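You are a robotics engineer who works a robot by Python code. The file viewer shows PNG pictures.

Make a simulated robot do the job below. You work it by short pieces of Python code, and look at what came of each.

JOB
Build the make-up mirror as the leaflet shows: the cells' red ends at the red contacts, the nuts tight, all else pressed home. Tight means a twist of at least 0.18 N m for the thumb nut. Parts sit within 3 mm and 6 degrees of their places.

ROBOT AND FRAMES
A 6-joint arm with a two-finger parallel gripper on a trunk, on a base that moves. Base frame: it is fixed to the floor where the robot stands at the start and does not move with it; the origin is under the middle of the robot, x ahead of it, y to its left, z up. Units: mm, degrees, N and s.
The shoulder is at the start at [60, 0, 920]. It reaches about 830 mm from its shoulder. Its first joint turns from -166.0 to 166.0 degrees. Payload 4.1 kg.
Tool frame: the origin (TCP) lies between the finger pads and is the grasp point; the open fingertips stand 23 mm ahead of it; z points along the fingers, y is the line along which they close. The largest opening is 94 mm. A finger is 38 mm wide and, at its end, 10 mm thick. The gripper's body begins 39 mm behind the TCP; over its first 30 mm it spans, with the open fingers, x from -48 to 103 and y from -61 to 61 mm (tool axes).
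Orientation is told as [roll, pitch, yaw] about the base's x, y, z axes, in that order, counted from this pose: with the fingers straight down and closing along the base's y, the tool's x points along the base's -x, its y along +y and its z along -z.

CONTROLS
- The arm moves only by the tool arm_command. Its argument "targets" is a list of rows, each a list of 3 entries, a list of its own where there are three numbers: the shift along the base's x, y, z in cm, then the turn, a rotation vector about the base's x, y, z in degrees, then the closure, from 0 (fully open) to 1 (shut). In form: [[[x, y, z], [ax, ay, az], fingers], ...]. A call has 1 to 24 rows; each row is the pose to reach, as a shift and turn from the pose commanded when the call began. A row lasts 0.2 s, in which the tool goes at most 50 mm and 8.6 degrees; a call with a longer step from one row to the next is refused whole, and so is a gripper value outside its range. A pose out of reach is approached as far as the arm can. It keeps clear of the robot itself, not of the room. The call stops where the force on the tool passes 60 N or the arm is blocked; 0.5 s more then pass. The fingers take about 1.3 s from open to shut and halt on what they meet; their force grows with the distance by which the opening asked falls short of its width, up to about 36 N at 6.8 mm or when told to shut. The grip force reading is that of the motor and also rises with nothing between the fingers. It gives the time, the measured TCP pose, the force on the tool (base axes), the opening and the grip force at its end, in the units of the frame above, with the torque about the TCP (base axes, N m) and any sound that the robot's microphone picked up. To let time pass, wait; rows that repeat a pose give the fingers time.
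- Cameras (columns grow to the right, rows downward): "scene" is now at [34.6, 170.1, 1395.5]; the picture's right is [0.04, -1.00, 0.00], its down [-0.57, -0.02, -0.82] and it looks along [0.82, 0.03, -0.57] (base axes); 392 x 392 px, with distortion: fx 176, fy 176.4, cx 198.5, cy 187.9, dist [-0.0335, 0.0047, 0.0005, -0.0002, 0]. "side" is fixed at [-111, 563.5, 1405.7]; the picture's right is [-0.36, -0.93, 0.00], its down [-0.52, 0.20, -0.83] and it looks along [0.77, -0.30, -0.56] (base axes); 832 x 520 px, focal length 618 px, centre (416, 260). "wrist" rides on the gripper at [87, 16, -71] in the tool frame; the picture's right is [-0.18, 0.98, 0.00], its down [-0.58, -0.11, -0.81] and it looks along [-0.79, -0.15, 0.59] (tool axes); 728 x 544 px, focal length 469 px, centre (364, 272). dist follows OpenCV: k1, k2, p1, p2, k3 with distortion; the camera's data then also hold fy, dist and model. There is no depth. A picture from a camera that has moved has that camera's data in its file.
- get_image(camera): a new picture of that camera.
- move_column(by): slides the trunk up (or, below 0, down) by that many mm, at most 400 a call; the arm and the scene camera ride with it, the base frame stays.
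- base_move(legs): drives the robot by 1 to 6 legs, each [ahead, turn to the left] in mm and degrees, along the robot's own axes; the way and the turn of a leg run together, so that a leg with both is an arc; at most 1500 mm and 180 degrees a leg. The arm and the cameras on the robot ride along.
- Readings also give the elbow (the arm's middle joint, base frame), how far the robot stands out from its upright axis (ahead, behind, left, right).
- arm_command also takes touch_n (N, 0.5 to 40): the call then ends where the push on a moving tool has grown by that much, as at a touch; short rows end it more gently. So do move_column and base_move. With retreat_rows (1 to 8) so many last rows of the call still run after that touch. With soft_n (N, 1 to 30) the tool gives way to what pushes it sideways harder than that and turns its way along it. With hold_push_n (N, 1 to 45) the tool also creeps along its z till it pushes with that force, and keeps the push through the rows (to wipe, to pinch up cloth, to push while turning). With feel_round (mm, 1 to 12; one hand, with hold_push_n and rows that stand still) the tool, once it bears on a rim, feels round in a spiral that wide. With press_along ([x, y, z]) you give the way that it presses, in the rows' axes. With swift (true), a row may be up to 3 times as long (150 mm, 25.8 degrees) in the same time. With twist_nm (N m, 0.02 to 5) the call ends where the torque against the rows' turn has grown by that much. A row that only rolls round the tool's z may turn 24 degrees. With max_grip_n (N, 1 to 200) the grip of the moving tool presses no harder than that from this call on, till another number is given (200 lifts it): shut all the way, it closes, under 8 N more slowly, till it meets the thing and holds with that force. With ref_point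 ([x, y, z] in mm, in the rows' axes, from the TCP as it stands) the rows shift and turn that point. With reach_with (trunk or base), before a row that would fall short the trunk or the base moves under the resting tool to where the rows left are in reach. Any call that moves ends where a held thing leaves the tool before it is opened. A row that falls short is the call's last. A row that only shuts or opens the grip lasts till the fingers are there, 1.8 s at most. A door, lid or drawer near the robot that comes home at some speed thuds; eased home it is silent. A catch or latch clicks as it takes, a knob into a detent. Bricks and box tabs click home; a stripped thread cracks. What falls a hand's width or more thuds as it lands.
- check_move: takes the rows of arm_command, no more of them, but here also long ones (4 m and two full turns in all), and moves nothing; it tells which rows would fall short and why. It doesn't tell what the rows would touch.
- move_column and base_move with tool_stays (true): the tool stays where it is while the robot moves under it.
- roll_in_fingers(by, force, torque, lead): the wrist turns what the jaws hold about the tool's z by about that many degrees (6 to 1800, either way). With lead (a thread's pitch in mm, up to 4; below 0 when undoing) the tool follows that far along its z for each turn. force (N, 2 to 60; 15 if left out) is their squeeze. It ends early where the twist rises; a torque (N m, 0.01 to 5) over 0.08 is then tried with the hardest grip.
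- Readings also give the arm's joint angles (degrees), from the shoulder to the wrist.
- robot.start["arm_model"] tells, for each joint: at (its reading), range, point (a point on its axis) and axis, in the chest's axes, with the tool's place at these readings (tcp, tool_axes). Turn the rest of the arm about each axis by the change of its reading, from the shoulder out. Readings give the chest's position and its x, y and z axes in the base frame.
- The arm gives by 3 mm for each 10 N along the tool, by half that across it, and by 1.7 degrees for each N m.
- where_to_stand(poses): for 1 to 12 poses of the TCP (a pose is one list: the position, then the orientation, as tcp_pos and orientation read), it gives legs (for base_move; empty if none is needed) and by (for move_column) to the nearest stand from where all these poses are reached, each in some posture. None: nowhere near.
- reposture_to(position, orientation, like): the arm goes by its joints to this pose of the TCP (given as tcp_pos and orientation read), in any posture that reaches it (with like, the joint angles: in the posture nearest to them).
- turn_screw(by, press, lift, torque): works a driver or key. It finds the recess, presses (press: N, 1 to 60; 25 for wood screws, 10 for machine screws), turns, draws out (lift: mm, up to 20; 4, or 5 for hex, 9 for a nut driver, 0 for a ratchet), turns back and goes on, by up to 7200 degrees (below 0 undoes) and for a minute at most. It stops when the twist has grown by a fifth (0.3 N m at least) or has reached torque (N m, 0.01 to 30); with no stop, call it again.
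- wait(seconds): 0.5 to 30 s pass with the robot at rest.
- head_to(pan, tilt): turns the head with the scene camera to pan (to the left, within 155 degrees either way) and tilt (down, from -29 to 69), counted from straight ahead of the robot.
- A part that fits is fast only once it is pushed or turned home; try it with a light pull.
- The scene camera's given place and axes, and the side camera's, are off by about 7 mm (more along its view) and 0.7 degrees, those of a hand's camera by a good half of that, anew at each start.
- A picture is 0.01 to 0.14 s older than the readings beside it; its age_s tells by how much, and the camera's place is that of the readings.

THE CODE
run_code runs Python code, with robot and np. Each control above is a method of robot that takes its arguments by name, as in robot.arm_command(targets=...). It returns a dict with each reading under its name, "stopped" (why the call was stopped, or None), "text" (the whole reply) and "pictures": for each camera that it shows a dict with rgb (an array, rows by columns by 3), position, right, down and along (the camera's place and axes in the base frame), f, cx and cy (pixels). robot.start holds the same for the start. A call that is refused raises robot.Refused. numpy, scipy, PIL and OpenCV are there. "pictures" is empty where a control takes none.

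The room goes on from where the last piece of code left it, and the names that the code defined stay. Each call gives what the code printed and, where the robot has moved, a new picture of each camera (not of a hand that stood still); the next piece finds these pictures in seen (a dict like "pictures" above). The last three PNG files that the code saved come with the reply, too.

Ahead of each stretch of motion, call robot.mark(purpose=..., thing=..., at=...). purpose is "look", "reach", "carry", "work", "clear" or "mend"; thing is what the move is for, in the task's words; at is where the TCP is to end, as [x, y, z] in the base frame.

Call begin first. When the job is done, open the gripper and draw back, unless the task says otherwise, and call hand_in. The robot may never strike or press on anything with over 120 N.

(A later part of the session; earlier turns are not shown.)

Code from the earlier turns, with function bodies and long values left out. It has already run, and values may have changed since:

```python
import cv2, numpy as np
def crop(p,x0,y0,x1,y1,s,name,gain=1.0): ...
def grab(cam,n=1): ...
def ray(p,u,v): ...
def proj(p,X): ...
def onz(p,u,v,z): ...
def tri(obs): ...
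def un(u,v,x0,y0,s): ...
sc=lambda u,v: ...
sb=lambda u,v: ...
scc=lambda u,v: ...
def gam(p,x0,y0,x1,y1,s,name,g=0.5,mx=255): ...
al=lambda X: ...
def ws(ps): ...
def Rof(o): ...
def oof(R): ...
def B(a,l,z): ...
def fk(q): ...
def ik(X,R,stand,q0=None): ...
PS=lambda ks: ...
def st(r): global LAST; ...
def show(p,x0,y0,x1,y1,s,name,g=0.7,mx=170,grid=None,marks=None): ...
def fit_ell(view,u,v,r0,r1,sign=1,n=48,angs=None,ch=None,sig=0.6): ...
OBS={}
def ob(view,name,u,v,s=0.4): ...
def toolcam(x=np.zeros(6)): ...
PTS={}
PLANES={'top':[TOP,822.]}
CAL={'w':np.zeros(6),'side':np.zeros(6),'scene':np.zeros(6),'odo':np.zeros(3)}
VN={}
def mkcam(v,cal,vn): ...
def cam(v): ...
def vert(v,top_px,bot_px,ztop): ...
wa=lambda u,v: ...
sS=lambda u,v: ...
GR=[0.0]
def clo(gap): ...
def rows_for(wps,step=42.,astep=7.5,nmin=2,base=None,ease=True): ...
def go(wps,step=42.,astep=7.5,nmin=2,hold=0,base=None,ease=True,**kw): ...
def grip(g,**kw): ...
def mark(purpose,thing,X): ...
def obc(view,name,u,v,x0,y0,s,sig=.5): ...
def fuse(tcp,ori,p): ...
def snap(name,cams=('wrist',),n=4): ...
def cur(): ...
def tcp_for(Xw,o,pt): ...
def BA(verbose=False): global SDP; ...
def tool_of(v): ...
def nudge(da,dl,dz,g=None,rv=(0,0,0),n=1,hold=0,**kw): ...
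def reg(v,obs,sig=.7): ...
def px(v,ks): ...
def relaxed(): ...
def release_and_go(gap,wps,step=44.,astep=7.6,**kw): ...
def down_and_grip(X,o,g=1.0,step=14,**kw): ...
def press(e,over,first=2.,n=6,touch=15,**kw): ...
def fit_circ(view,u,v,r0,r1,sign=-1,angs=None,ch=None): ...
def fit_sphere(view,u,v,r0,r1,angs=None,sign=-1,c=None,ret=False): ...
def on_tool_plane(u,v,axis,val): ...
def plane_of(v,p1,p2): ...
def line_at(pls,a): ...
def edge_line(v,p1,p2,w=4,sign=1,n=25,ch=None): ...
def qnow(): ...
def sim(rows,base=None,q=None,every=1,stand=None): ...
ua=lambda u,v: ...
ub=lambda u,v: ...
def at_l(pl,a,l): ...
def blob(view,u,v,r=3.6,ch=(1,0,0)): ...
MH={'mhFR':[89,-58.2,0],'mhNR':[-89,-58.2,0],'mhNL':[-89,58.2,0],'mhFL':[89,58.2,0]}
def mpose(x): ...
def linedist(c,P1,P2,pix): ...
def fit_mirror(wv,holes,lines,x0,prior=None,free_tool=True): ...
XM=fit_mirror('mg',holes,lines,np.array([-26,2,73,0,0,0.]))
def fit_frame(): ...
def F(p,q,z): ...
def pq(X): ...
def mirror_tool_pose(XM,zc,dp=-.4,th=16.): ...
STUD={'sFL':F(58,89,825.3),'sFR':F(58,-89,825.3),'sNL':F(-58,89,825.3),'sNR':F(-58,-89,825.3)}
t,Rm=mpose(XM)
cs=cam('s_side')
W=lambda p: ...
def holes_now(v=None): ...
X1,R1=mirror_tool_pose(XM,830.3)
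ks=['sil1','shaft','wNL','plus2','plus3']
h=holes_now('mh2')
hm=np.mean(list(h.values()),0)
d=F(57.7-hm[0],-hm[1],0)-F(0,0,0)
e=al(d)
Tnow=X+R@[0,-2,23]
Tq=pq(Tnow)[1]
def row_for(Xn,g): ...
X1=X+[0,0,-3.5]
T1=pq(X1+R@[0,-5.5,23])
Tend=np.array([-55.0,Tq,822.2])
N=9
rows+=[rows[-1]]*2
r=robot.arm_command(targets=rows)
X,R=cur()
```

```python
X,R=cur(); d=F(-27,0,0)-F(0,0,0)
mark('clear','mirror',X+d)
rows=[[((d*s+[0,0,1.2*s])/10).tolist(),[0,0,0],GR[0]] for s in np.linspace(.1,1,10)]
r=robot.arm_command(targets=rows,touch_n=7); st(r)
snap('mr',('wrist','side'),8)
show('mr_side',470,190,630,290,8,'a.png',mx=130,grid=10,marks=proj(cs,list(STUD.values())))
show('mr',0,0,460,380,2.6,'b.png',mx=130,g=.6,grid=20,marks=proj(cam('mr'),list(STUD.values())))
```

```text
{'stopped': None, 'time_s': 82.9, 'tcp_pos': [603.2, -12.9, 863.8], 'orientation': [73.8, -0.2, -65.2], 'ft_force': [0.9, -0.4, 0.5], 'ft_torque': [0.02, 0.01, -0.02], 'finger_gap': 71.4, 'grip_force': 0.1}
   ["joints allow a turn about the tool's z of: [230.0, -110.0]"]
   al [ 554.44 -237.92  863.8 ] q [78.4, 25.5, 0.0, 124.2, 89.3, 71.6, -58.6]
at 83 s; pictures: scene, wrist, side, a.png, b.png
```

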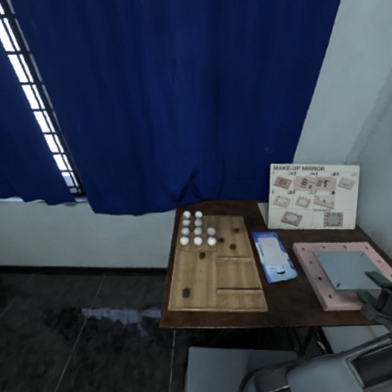

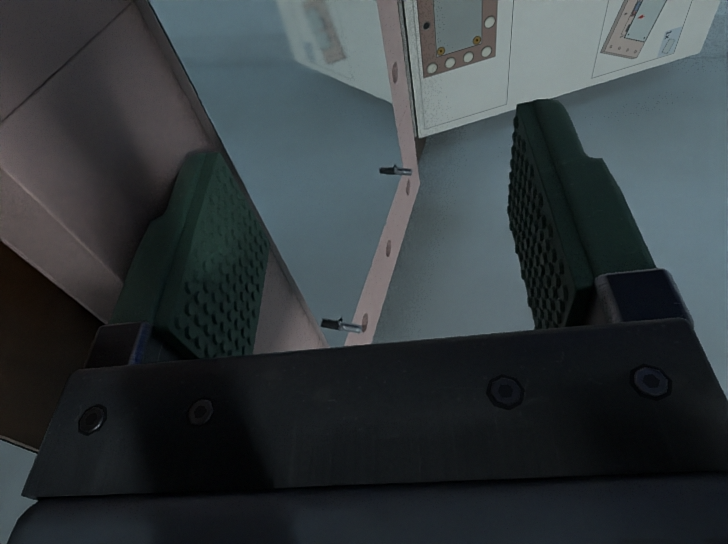

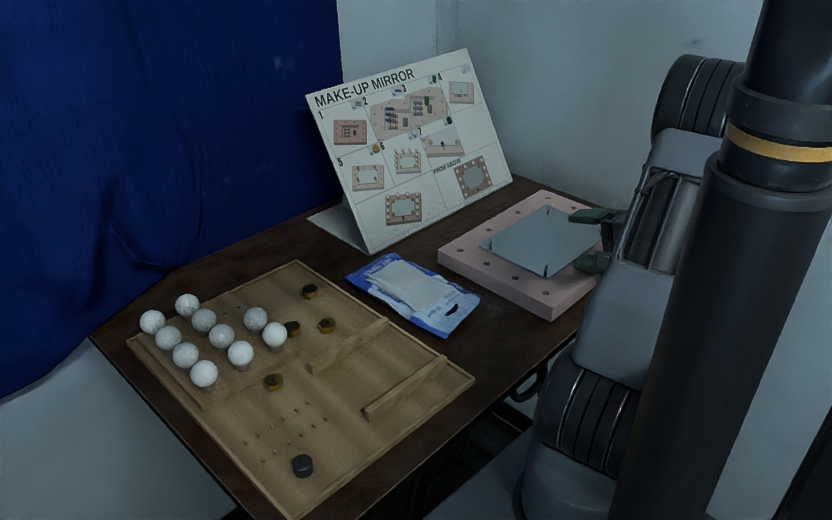

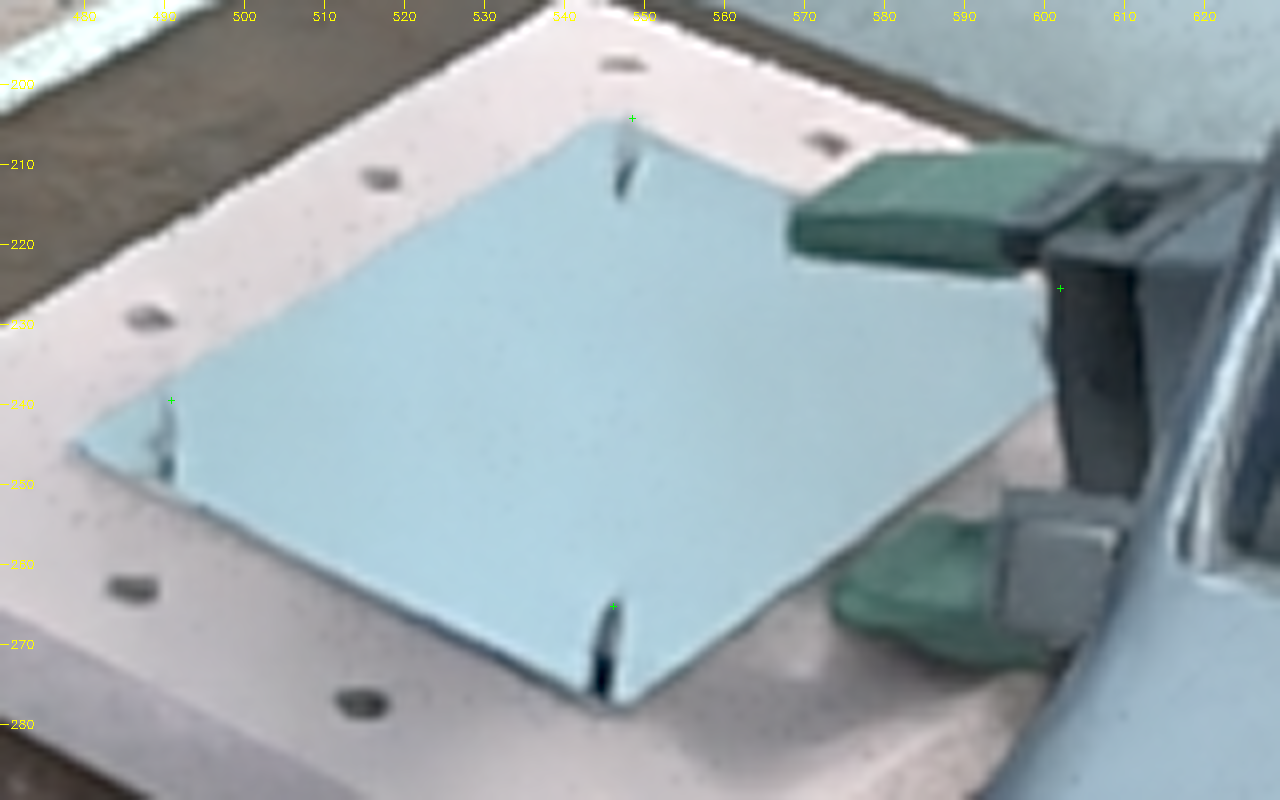

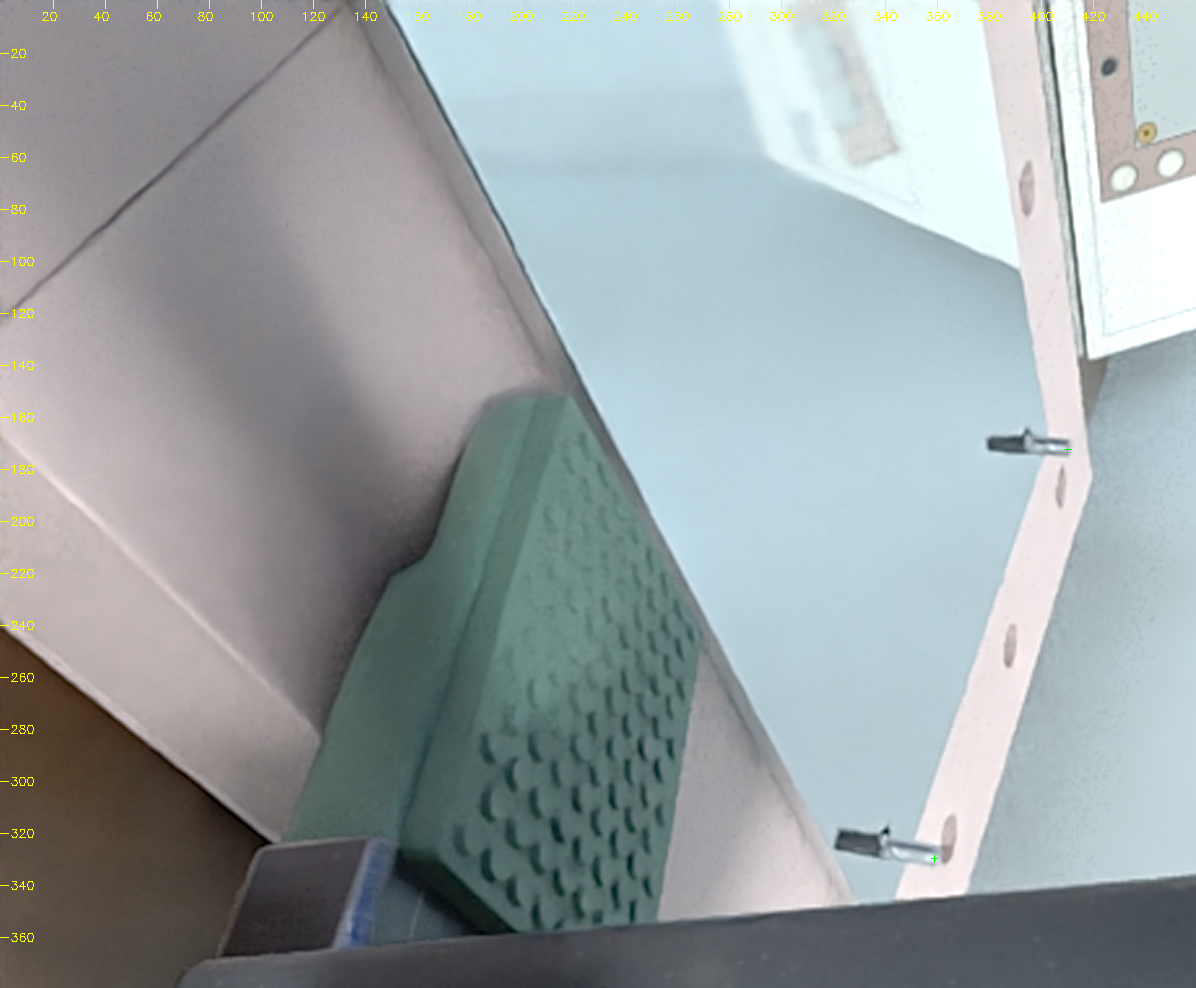

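```python
ob('mr','sFR',410.3,171.5,.7); ob('mr','sNR',359.5,329.3,.7); PTS['sFR']=STUD['sFR'].copy(); PLANES['stud'][0].add('sFR')
for k,(u,v) in {'hF3':(394.5,72),'hR4':(407.7,187),'hR3':(388,248),'hR2':(364,322)}.items(): ob('mr',k,u,v,.6)
ob('mr','wNL',*un(349,10,0,0,2.6),5.)
del OBS[('mr','wNL')]
BA(); FP=fit_frame()
for k in ('sNL','sNR','sFL','sFR','shaft'): print(k,pq(PTS[k]),SDP[k])
c=cam('gh')
print('plat right edge',[al(onz(c,*un(u,v,150,0,2.8),800.3)) for u,v in[(300,400),(560,379),(1030,322)]])
print('plat near edge',[al(onz(cam('c3h'),u,v,800.3)) for u,v in[(330,300),(450,289),(605,272)]],[al(onz(cam('c3h'),u,v,785.5)) for u,v in[(330,280),(598,251)]])
c=cam('mp'); print('plat side',[al(onz(c,*ub(u,v),z)) for u,v,z in[(875,360,800.3),(972,895,800.3),(915,895,785.5),(850,640,785.5)]])
show('gh',310,235,385,305,10,'a.png',mx=130,grid=10)
show('mi',360,95,420,160,10,'b.png',mx=160,grid=10)
show('mp',355,220,410,280,10,'c.png',mx=160,grid=10)
```

```text
cost 47.9 w [ 0.57 -1.6  -1.15  0.15  0.18  0.31] sd [0.34 0.16 0.4  0.05 0.07 0.06] planes {'top': 810.73, 'mir': 810.24, 'cell': 792.98, 'chock': 790.41, 'sil': 799.64, 'clip': 795.81, 'stud': 825.49, 'bed': 788.57, 'bulb': 826.56, 'green': 813.27, 'nut': 799.03, 'sock': 791.77} [0.45 0.44 0.73 0.78 0.54 0.53 0.51 0.61 0.48 0.85 0.46 0.77]
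  c3t rms 0.63 [-0.08  0.4   0.51  0.    0.   -0.01] [('k2lf', [1.9, -0.3])]
frame [699.53   0.25  24.59   1.  ] [ 648.68 -261.82    0.  ] scale 0.9974
sNL [-57.97  89.11 825.48] [0.37 0.3  0.51]
sNR [-58.34 -88.82 825.49] [0.52 0.49 0.51]
sFL [ 56.98  89.23 825.49] [0.8  0.56 0.52]
sFR [ 57.14 -88.17 825.49] [2.35 0.95 0.52]
shaft [-97.7   0.5 820.5] [0.42 0.46 0.6 ]
plat right edge [array([815.34, 226.98, 800.3 ]), array([854.17, 225.26, 800.3 ]), array([920.74, 225.49, 800.3 ])]
plat near edge [array([721.9 , 230.59, 800.3 ]), array([722.66, 297.08, 800.3 ]), array([720.99, 375.27, 800.3 ])] [array([723.25, 229.44, 785.5 ]), array([722.53, 376.17, 785.5 ])]
plat side [array([760.28, 227.41, 800.3 ]), array([911.7 , 225.21, 800.3 ]), array([924.85, 230.82, 785.5 ]), array([833.45, 227.89, 785.5 ])]
at 83 s; pictures: a.png, b.png, c.png
```

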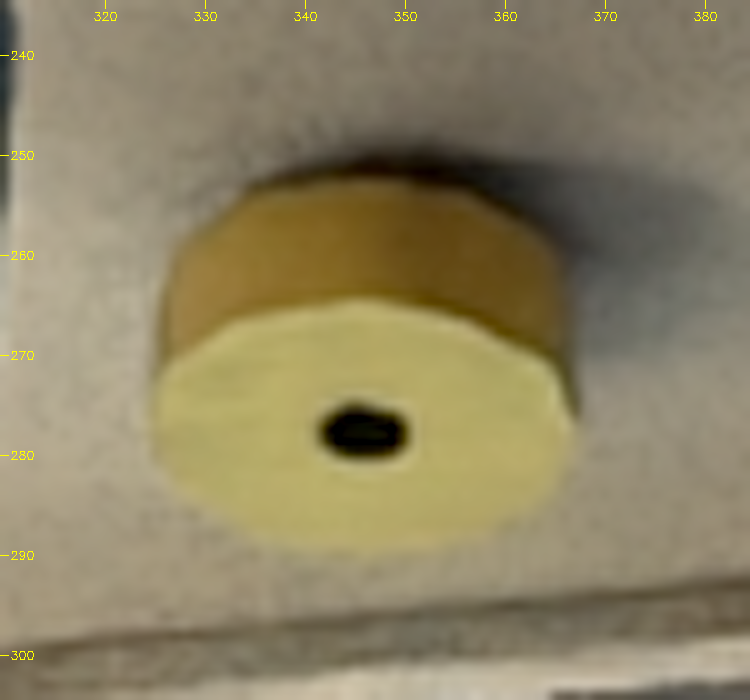

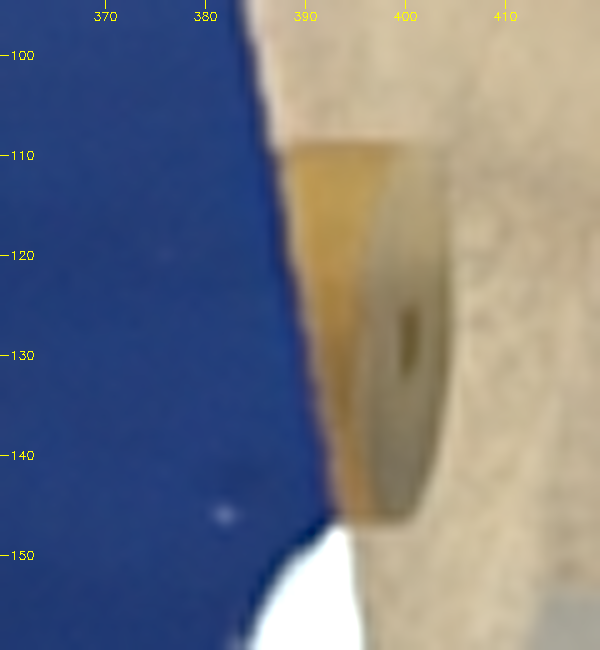

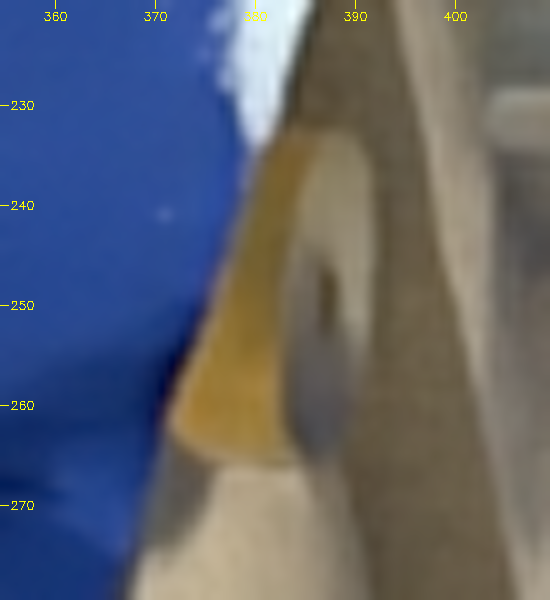

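```python
X,R=cur(); on=[0,0,-65]
ND=PTS['nutD'].copy()
wp=[(X+B(0,0,32),None,None),(B(600,-150,930),[48,0,-65],clo(50)),(B(700,60,915),[12,0,-65],clo(40)),(np.r_[ND[:2],848],on,clo(40))]
rr=rows_for(wp,42,7.4); print(len(rr)); sim(rr,every=3)
mark('reach','thumb nut',np.r_[ND[:2],814])
r=go(wp,42,7.4)
snap('nD')
ks=['nutD','nutC','nutB']; print(px('nD',ks))
show('nD',260,20,620,260,3.4,'a.png',mx=130,grid=20,marks=px('nD',ks))
```

```text
16
0 [ 553. -238.  887.] [ 79.  22. 124.  88.  72. -55.] err 0.0 minz 822 minl -287 maxa 593
3 [ 580. -188.  926.] [ 69.   5. 129.  77.  56. -35.] err 0.0 minz 862 minl -237 maxa 632
6 [ 624. -101.  929.] [ 47.  -5. 131.  49.  39.   5.] err 0.0 minz 873 minl -148 maxa 687
9 [673.   3. 922.] [ 21.  -4. 125.  13.  40.  58.] err 0.0 minz 879 minl -43 maxa 739
12 [717.  97. 900.] [  3.   8. 114.   1.  51.  84.] err 0.0 minz 870 minl 51 maxa 781
15 [744. 157. 848.] [ -6.  21. 106.   0.  53.  93.] err 0.0 minz 825 minl 111 maxa 806
{'stopped': None, 'time_s': 86.6, 'tcp_pos': [633.5, 424.1, 847.3], 'orientation': [-0.1, 0.2, -64.9], 'ft_force': [-0.3, 0.3, -0.6], 'ft_torque': [0.03, 0.01, 0.01], 'finger_gap': 39.9, 'grip_force': 0.0}
   ["joints allow a turn about the tool's z of: [80.0, -260.0]"]
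   al [746.24 155.91 847.3 ] q [-5.5, 21.1, 0.0, 105.9, 0.2, 53.0, 92.2]
[[369.82 124.21]
 [648.72 172.52]
 [481.93 -61.44]]
at 87 s; pictures: scene, wrist, side, a.png
```

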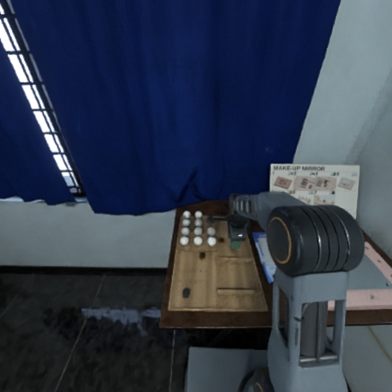

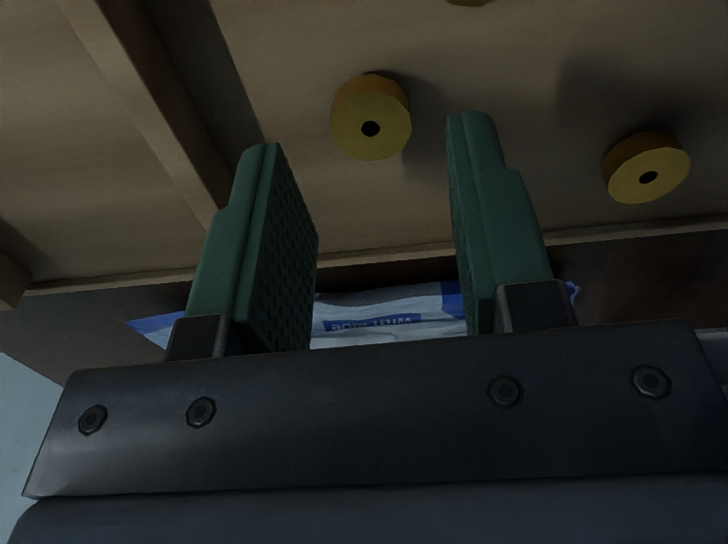

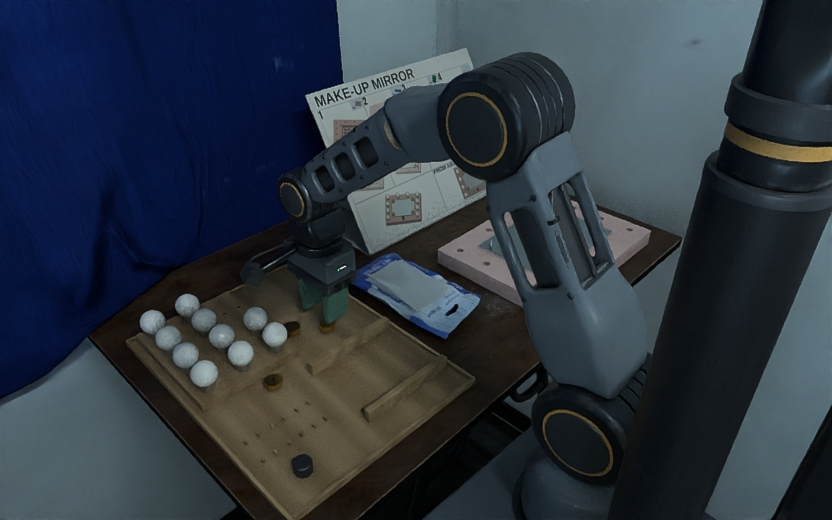

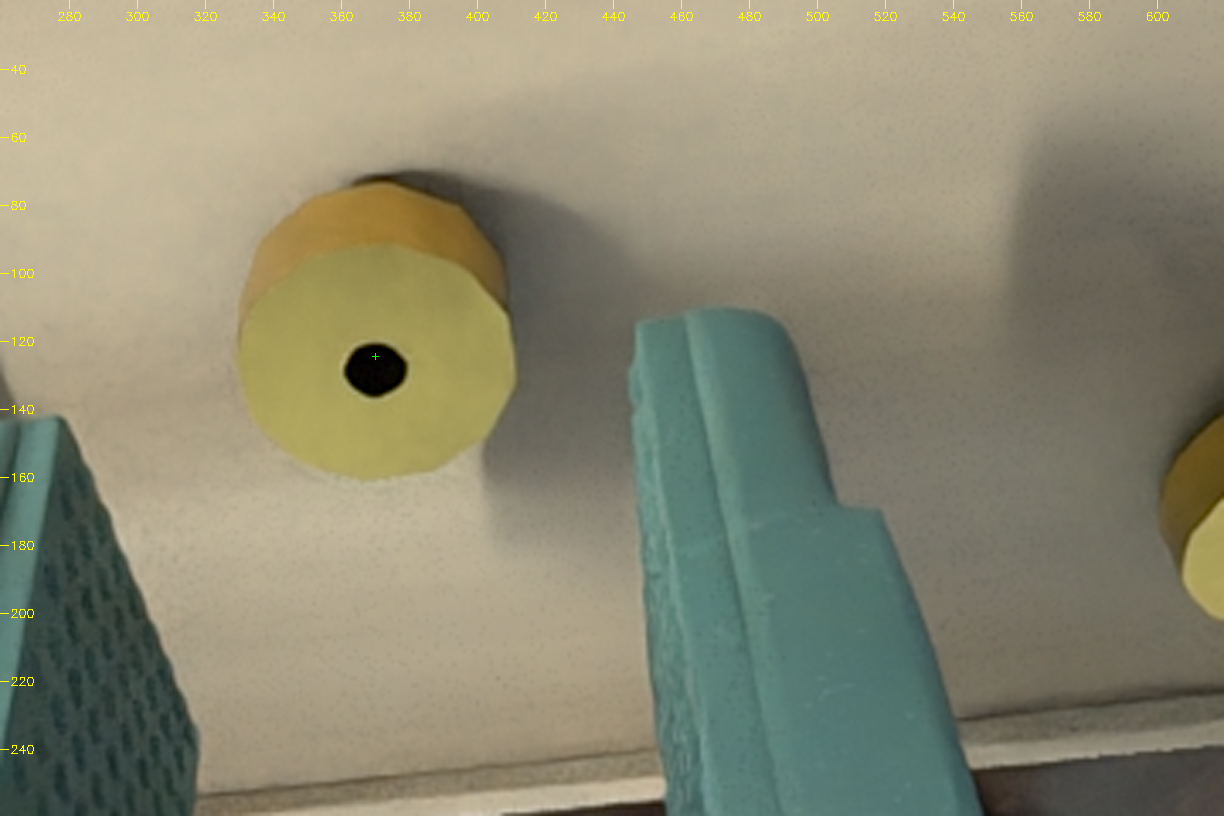

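```python
for k,(u,v) in {'nutD':(370,128.3),'nutC':(648,177.5)}.items():
    c_,ax,E=fit_ell('nD',u,v,4,14); print(c_,ax); ob('nD',k,*c_,.4)
BA(); print(VN['nD'],[al(PTS[k]) for k in('nutA','nutB','nutC','nutD')])
LAST['fused']=tool_of('nD')
r=down_and_grip(PTS['nutD']+[0,0,14.8],on,step=14)
snap('nDg')
def nut_in_hand(v,u=372,w=203):
    c_,ax,E=fit_ell(v,u,w,5,16); o,d=ray(toolcam(CAL['w']),*c_); X,R=tool_of(v)
    print('hole px',c_,np.round(ax,1),'ray at y=0',o+d*(0-o[1])/d[1]); return c_,o,d
show('nDg',270,110,490,290,5,'a.png',mx=110,grid=20,marks=px('nDg',['nutD']))
print(px('nDg',['nutD','nutC']))
```

```text
[370.   128.31] (15.754637718200684, 18.369882583618164)
[647.64 176.9 ] (10.433423042297363, 19.888294219970703)
cost 49.8 w [ 0.68 -1.61 -1.16  0.15  0.16  0.3 ] sd [0.33 0.16 0.39 0.05 0.07 0.06] planes {'top': 810.82, 'mir': 810.34, 'cell': 793.12, 'chock': 790.54, 'sil': 799.72, 'clip': 795.89, 'stud': 825.55, 'bed': 788.64, 'bulb': 826.65, 'green': 813.34, 'nut': 799.16, 'sock': 791.83} [0.45 0.43 0.73 0.77 0.54 0.53 0.51 0.61 0.47 0.85 0.45 0.76]
  c3t rms 0.63 [-0.11  0.33  0.49  0.    0.   -0.01] [('k2lf', [1.9, -0.3])]
[-0.21  0.67 -0.51  0.    0.01  0.01] [array([697.  , 282.21, 799.15]), array([774.84, 201.41, 799.16]), array([834.66, 125.07, 799.15]), array([744.33, 156.62, 799.16])]
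{'stopped': None, 'time_s': 88.2, 'tcp_pos': [631.6, 423.9, 815.1], 'orientation': [0.1, -0.3, -64.9], 'ft_force': [-0.4, 1.1, 0.0], 'ft_torque': [0.0, -0.02, 0.01], 'finger_gap': 23.2, 'grip_force': 36.1}
   ['mean force: [0.12, 0.29, -0.28]', "joints allow a turn about the tool's z of: [80.0, -260.0]"]
   al [744.41 156.43 815.1 ] q [-5.6, 24.1, 0.0, 107.8, -0.3, 48.0, 92.6]
[[377.78 199.87]
 [694.98 246.48]]
at 88 s; pictures: scene, wrist, side, a.png
```

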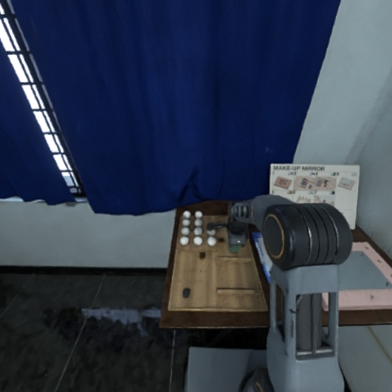

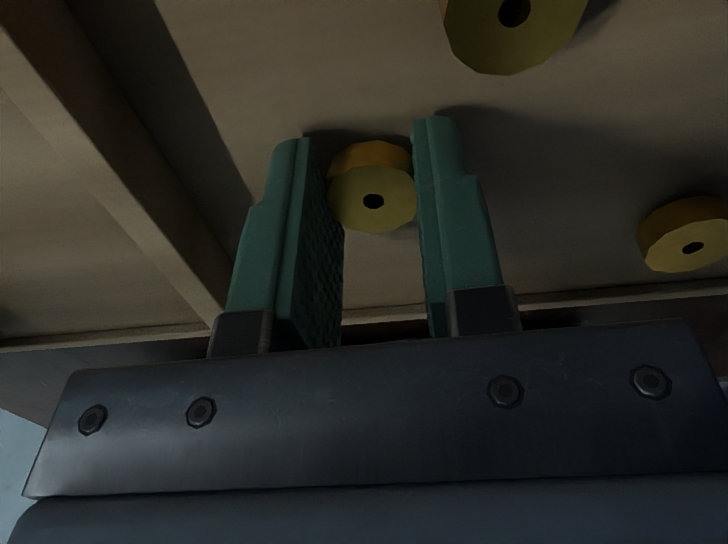

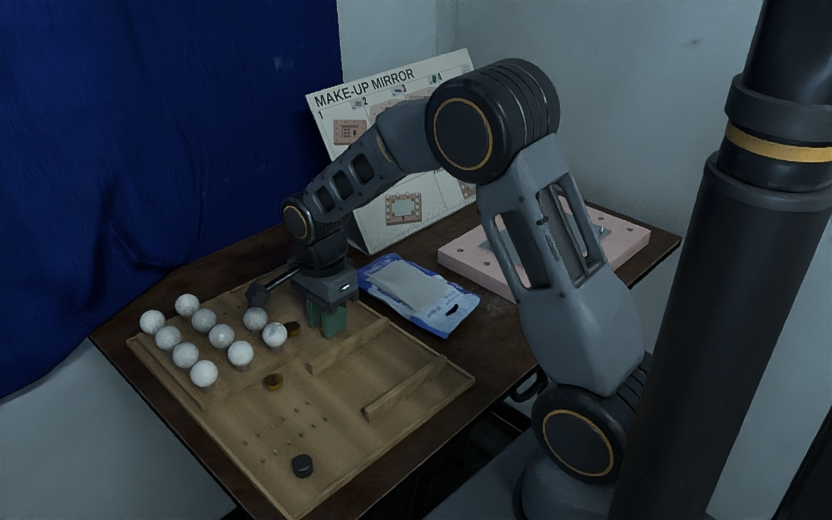

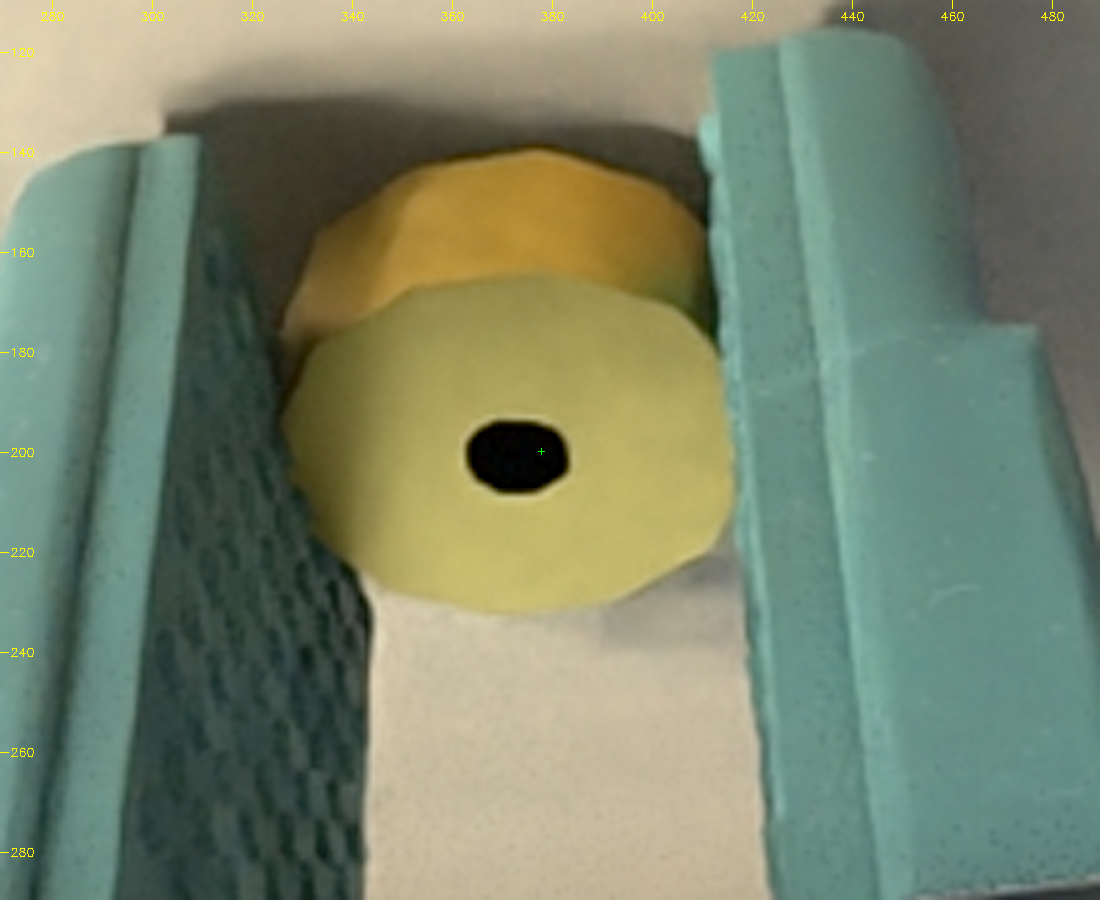

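```python
for k,(u,v,r0,r1) in {'nutC':(692.5,247.7,3,14),'nutB':(513.5,12,8,22)}.items():
    c_,ax,E=fit_ell('nDg',u,v,r0,r1,angs=None if k=='nutC' else np.r_[-35:216:6]); print(c_,ax); ob('nDg',k,*c_,.5 if k=='nutC' else 1.0)
BA(); print(VN['nDg'],al(PTS['nutB']))
def nut_tool(v,u=373,w=201):
    c_,ax,E=fit_ell(v,u,w,4,16); X,R=tool_of(v); P_=onz(cam(v),*c_,PLANES['nut'][1]); nt=R.T@(P_-X); print('hole',c_,'nut top in tool',nt); return nt
NT=nut_tool('nDg'); NB=np.array([NT[0],0,NT[2]+13.2])
FP=fit_frame(); ZS=PLANES['stud'][1]
STUD={'sFL':F(58,89,ZS),'sFR':F(58,-89,ZS),'sNL':F(-58,89,ZS),'sNR':F(-58,-89,ZS)}
LAST['fused']=tool_of('nDg'); X,R=cur()
os_=[0,0,-40]
mark('carry','thumb nut',tcp_for(STUD['sFL'],os_,NB))
r=go([(X+[0,0,40],None,None),(B(730,40,890),[0,0,-56],None),(B(708,-130,893),[0,0,-43],None),(tcp_for(STUD['sFL']+[0,0,19],os_,NB),os_,None)])
snap('s1',('wrist',),6)
ks=['hF2','hF3','hL4','hL3','hR4','hR3']; print(px('s1',ks),proj(cam('s1'),list(STUD.values())))
show('s1',200,20,600,330,3.2,'a.png',mx=130,grid=20,marks=np.vstack([px('s1',ks),proj(cam('s1'),list(STUD.values()))]))
```

```text
[692.12 247.31] (9.753829956054688, 22.910961151123047)
[514.08  10.64] (28.29611587524414, 36.57427215576172)
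cost 50.8 w [ 0.75 -1.58 -1.2   0.16  0.16  0.3 ] sd [0.32 0.16 0.39 0.05 0.07 0.06] planes {'top': 810.86, 'mir': 810.37, 'cell': 793.19, 'chock': 790.61, 'sil': 799.76, 'clip': 795.93, 'stud': 825.59, 'bed': 788.68, 'bulb': 826.65, 'green': 813.3, 'nut': 799.21, 'sock': 791.88} [0.45 0.43 0.72 0.77 0.54 0.53 0.51 0.61 0.47 0.84 0.44 0.76]
  c3t rms 0.63 [-0.15  0.28  0.46  0.    0.   -0.01] [('k2lf', [1.9, -0.3])]
[ 0.28  0.49  0.08  0.   -0.    0.  ] [774.34 201.06 799.22]
hole [372.97 200.86] nut top in tool [ 0.91 -0.05 15.76]
frame [699.42   0.22  24.6    1.  ] [ 648.57 -261.8     0.  ] scale 0.9972
{'stopped': None, 'time_s': 91.2, 'tcp_pos': [717.3, 106.0, 873.1], 'orientation': [0.3, 0.2, -39.8], 'ft_force': [-0.7, 0.0, -0.3], 'ft_torque': [-0.01, 0.03, 0.02], 'finger_gap': 22.7, 'grip_force': 36.2}
   ["joints allow a turn about the tool's z of: [140.0, -190.0]"]
   al [ 704.78 -170.42  873.1 ] q [36.0, 26.9, 0.0, 92.1, 0.5, 61.0, 25.6]
[[433.55 212.31]
 [374.78 320.47]
 [531.02 -24.23]
 [303.48 -94.74]
 [329.31 382.14]
 [243.06 373.3 ]] [[367.79 127.6 ]
 [290.97 369.73]
 [-71.84  31.05]
 [ 80.07 347.16]]
at 91 s; pictures: scene, wrist, side, a.png
```

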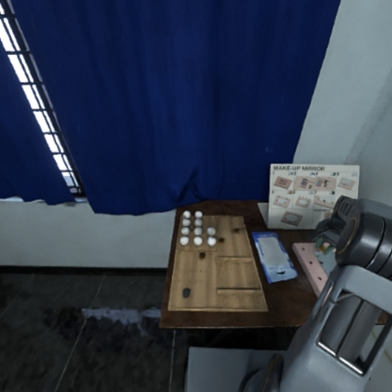

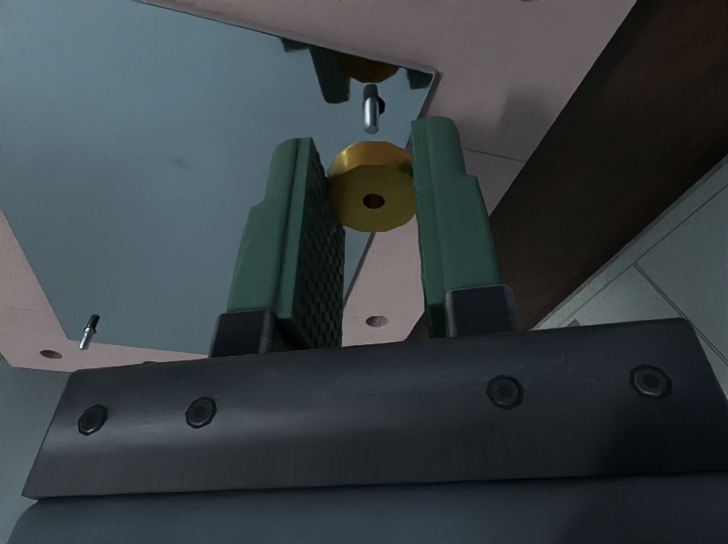

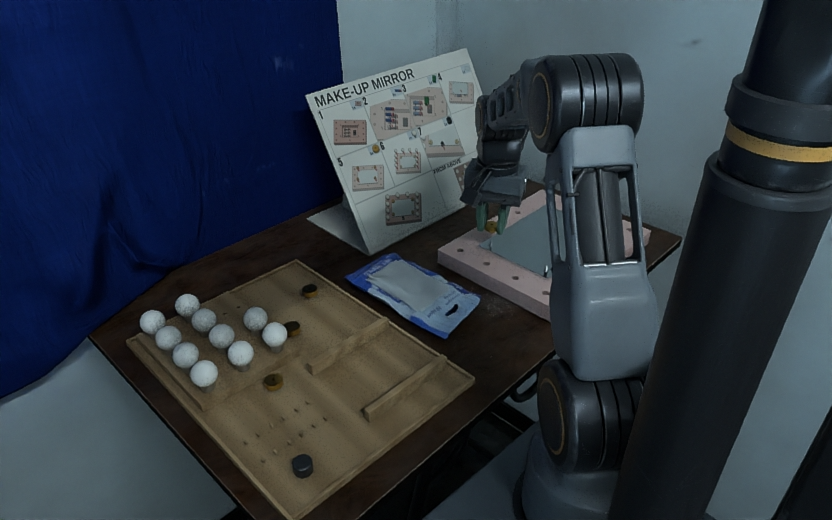

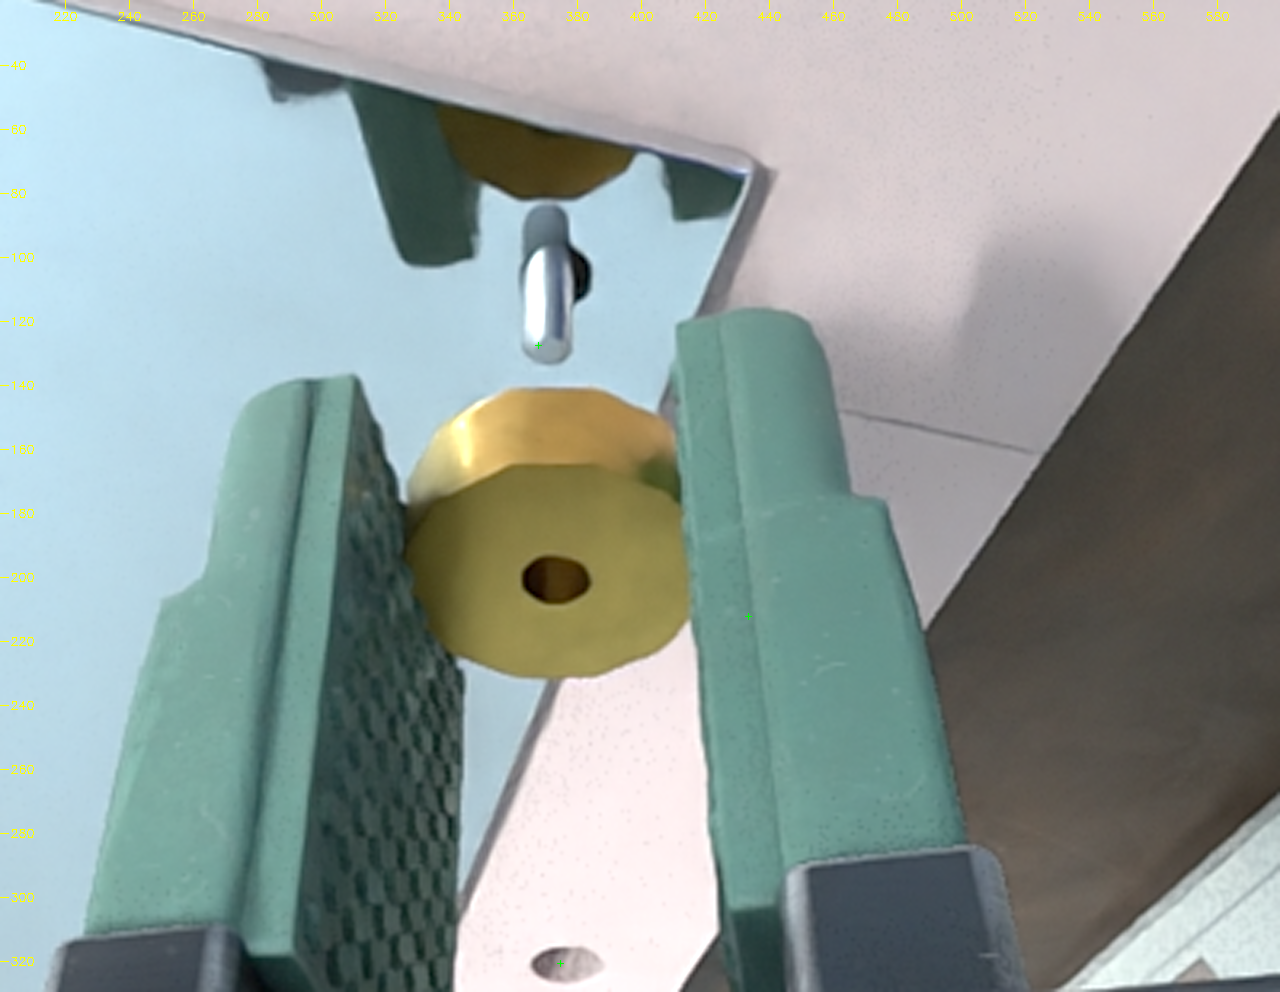

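```python
ob('s1','sFL',370.8,128.3,.6); c_,ax,E=fit_ell('s1',376.5,320.7,3,15); ob('s1','hF3',*c_,.5); c_,ax,E=fit_ell('s1',51,354,2,15); print(c_,px('s1',['hR1','hR2'])); ob('s1','hR2',*c_,.6); ob('s1','sNR',82.5,346.5,.8)
BA(); FP=fit_frame(); print(VN['s1'],pq(PTS['sFL']))
X,R=tool_of('s1'); c=cam('s1')
for zb in(25,26,27,28,29):
    P_=X+R@[NT[0]-11.7,0,zb]; P_[2]=2*814.85-P_[2]; print(zb,proj(c,P_),proj(toolcam(CAL['w']),[NT[0]+11.7,0,zb]))
print('nut bottom',pq(X+R@NB),'stud',pq(PTS['sFL']))
show('s1',320,30,430,150,8,'a.png',mx=90,grid=10)
```

```text
[ 50.44 353.9 ] [[ 49.53 353.66]
 [149.9  363.67]]
cost 412.6 w [ 0.88 -1.6  -1.11  0.16  0.11  0.29] sd [0.32 0.16 0.39 0.05 0.07 0.06] planes {'top': 810.94, 'mir': 810.45, 'cell': 793.2, 'chock': 790.62, 'sil': 799.67, 'clip': 795.83, 'stud': 825.18, 'bed': 788.59, 'bulb': 826.71, 'green': 813.44, 'nut': 799.29, 'sock': 791.93} [0.42 0.43 0.72 0.77 0.52 0.51 0.47 0.6  0.47 0.84 0.44 0.76]
  c3t rms 0.62 [-0.13  0.3   0.46  0.    0.   -0.01] [('k2lf', [1.9, -0.3])]
  s1 rms 35.41 [-0.38 -0.22  0.05 -0.03  0.01  0.03] [('hR2', [99.7, 9.2])]
frame [699.58   0.22  24.59   1.  ] [ 648.72 -261.86    0.  ] scale 0.9975
[-0.38 -0.22  0.05 -0.03  0.01  0.03] [ 58.37  88.68 825.17]
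25 [[375.97  78.62]] [[364.89 142.65]]
26 [[376.02  80.09]] [[364.89 140.13]]
27 [[376.07  81.57]] [[364.9  137.64]]
28 [[376.13  83.06]] [[364.9  135.18]]
29 [[376.18  84.56]] [[364.91 132.74]]
nut bottom [ 58.39  90.12 844.53] stud [ 58.37  88.68 825.17]
at 91 s; pictures: a.png
```

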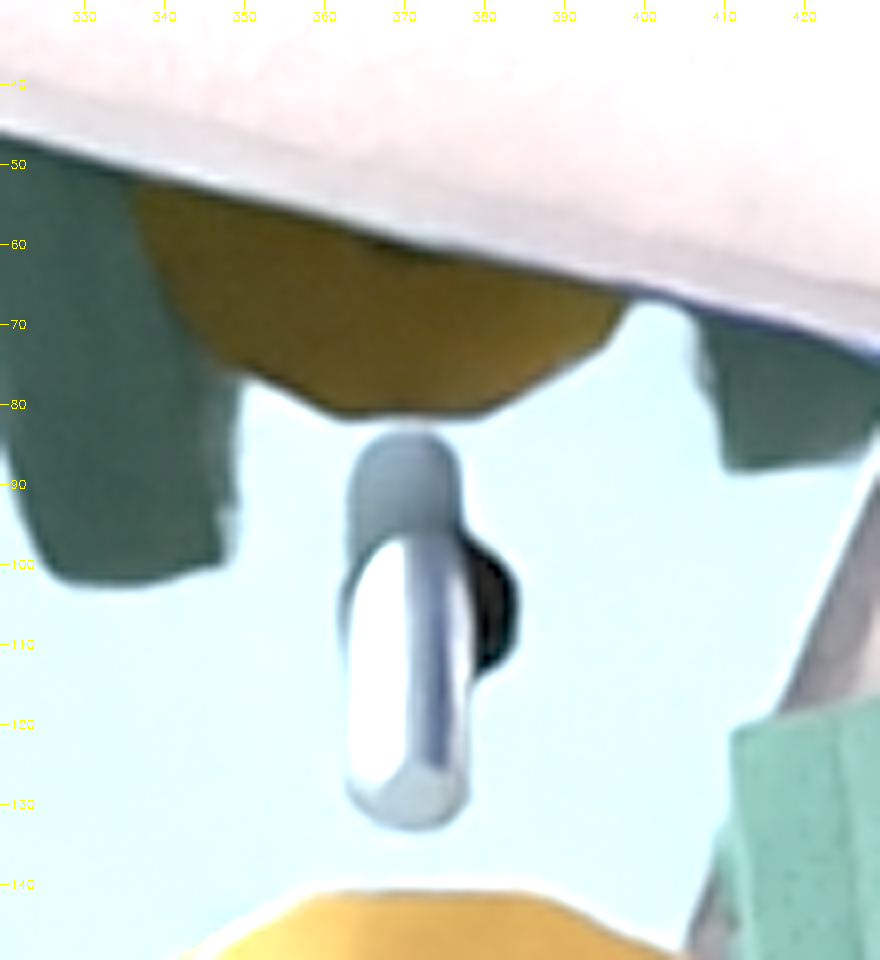

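```python
OBS[('s1','hR1')]=OBS.pop(('s1','hR2')); BA(); FP=fit_frame(); ZS=PLANES['stud'][1]; print(VN['s1'],pq(PTS['sFL']))
NB=np.array([NT[0],0,NT[2]+10])
LAST['fused']=tool_of('s1'); S1=PTS['sFL'].copy()
r=go([(tcp_for(S1+[0,0,3.5],os_,NB),os_,None)],step=9)
snap('s1b',n=4)
ks=['hF3','sNR','hR1','sFL']; print(px('s1b',ks))
show('s1b',0,60,480,380,2.6,'a.png',mx=130,grid=20,marks=px('s1b',ks))
```

```text
cost 53.7 w [ 0.77 -1.59 -1.16  0.16  0.15  0.3 ] sd [0.31 0.15 0.39 0.05 0.07 0.06] planes {'top': 810.87, 'mir': 810.4, 'cell': 793.19, 'chock': 790.61, 'sil': 799.66, 'clip': 795.83, 'stud': 825.25, 'bed': 788.58, 'bulb': 826.67, 'green': 813.35, 'nut': 799.23, 'sock': 791.88} [0.42 0.43 0.72 0.77 0.52 0.51 0.46 0.6  0.47 0.84 0.44 0.75]
  c3t rms 0.62 [-0.13  0.3   0.47  0.    0.   -0.01] [('k2lf', [1.9, -0.3])]
frame [699.59   0.21  24.61   1.  ] [ 648.72 -261.87    0.  ] scale 0.9976
[-0.79 -0.24 -0.03 -0.01  0.01 -0.  ] [ 57.98  88.92 825.24]
{'stopped': None, 'time_s': 92.2, 'tcp_pos': [717.0, 105.1, 853.8], 'orientation': [0.1, -0.2, -39.9], 'ft_force': [0.1, -0.2, -0.2], 'ft_torque': [-0.01, 0.01, 0.0], 'finger_gap': 22.7, 'grip_force': 35.8}
   ["joints allow a turn about the tool's z of: [140.0, -190.0]"]
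   al [ 704.16 -171.15  853.8 ] q [36.0, 28.3, 0.0, 93.4, 0.0, 58.1, 25.8]
[[376.59 348.72]
 [ 68.02 376.6 ]
 [ 37.36 379.24]
 [370.18 166.46]]
at 92 s; pictures: scene, wrist, side, a.png
```

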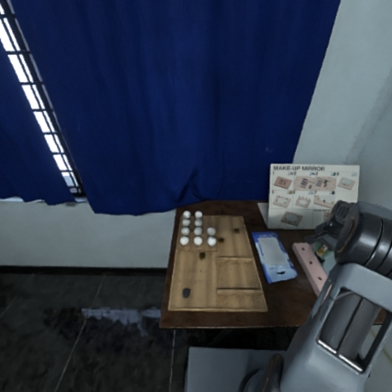

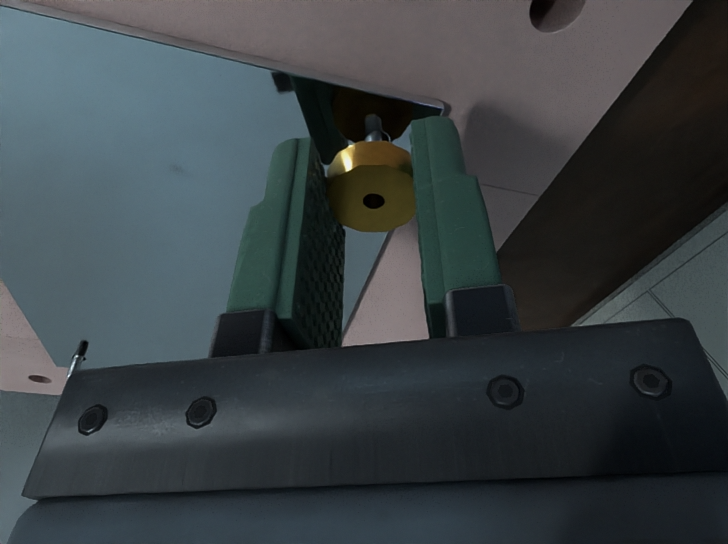

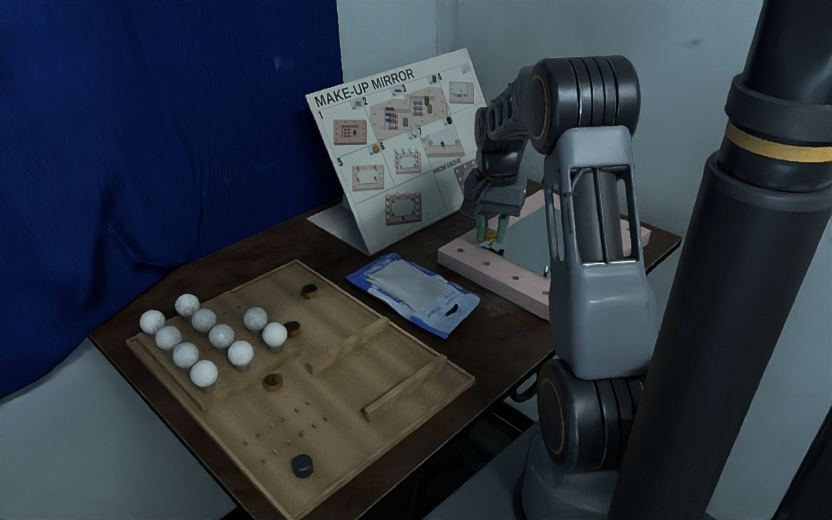

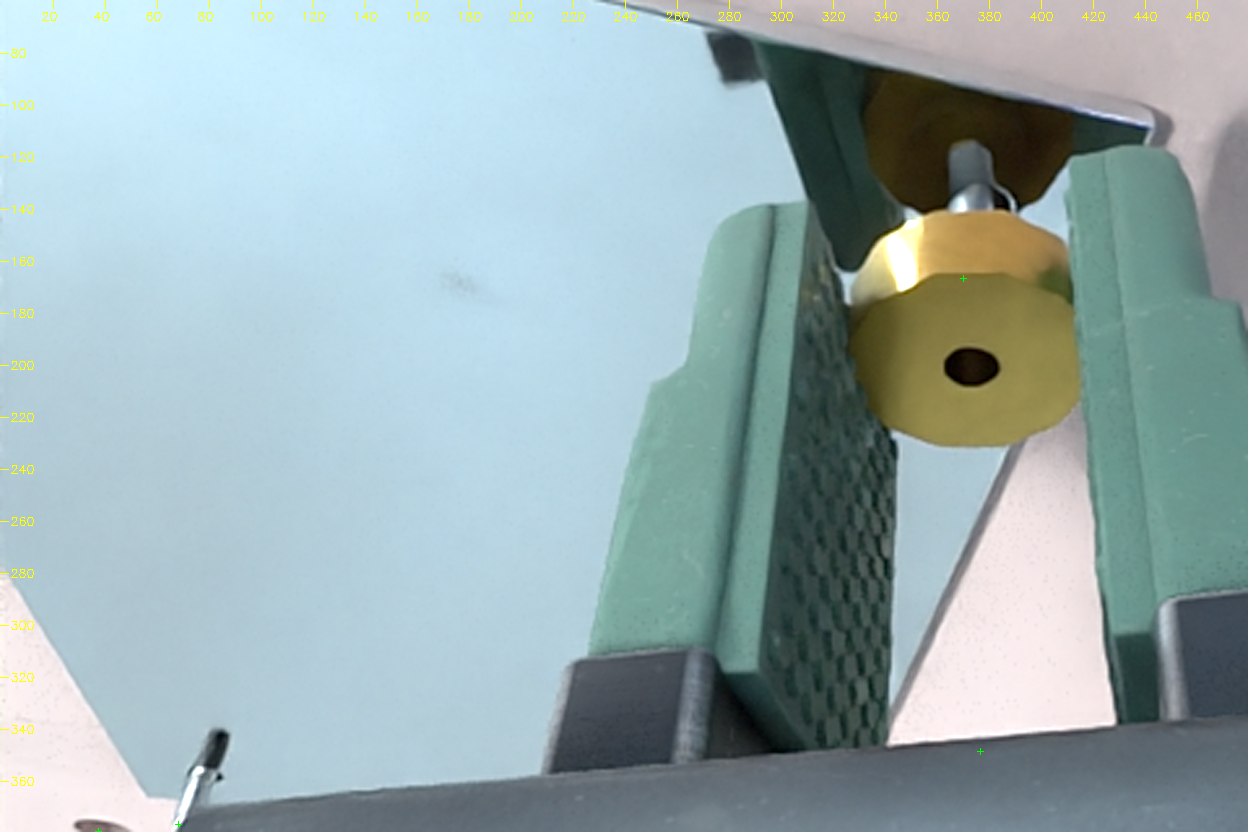

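```python
ZM=PLANES['top'][1]+4
def virt(P_): return np.r_[P_[:2],2*ZM-P_[2]]
off=np.array([370.3,83.5])-proj(cam('s1'),virt(S1))[0]; print(off)
c_,ax,E=fit_ell('s1b',39,379,2,15); print(c_)
reg('s1b',[(virt(S1),np.array([372.5,113.5])-off*1.08),('hR1',c_)],.6)
X,R=tool_of('s1b'); e=al(S1-(X+R@NB)); print(e)
mark('carry','thumb nut',tcp_for(S1-[0,0,4],os_,NB))
r=press(e,8,first=1,n=7,touch=4)
X,R=cur(); print('nut bottom',pq(X+R@NB),'stud',pq(S1))
```

```text
[ 0.26 -5.94]
[ 39.  378.6]
reg s1b [-0.54 -0.49  0.28 -0.01  0.01 -0.01] res [[-0.2, 0.0], [-0.2, 0.1]]
[ 0.    0.09 -3.65]
{'stopped': "stopped in row 7: the force on the tool changed by as much as was asked; the commanded pose now lies on the row's line, as far along as the tool got", 'time_s': 94.1, 'tcp_pos': [716.8, 104.8, 846.9], 'orientation': [0.1, -0.2, -39.9], 'ft_force': [0.7, 0.2, 1.2], 'ft_torque': [0.01, -0.02, 0.0], 'finger_gap': 22.7, 'grip_force': 35.6}
   ["joints allow a turn about the tool's z of: [140.0, -190.0]"]
   al [ 703.86 -171.35  846.9 ] q [35.9, 28.9, 0.0, 93.8, 0.0, 57.0, 25.9]
nut bottom [ 58.35  88.94 821.11] stud [ 57.98  88.92 825.24]
at 94 s; pictures: scene, wrist, side
```

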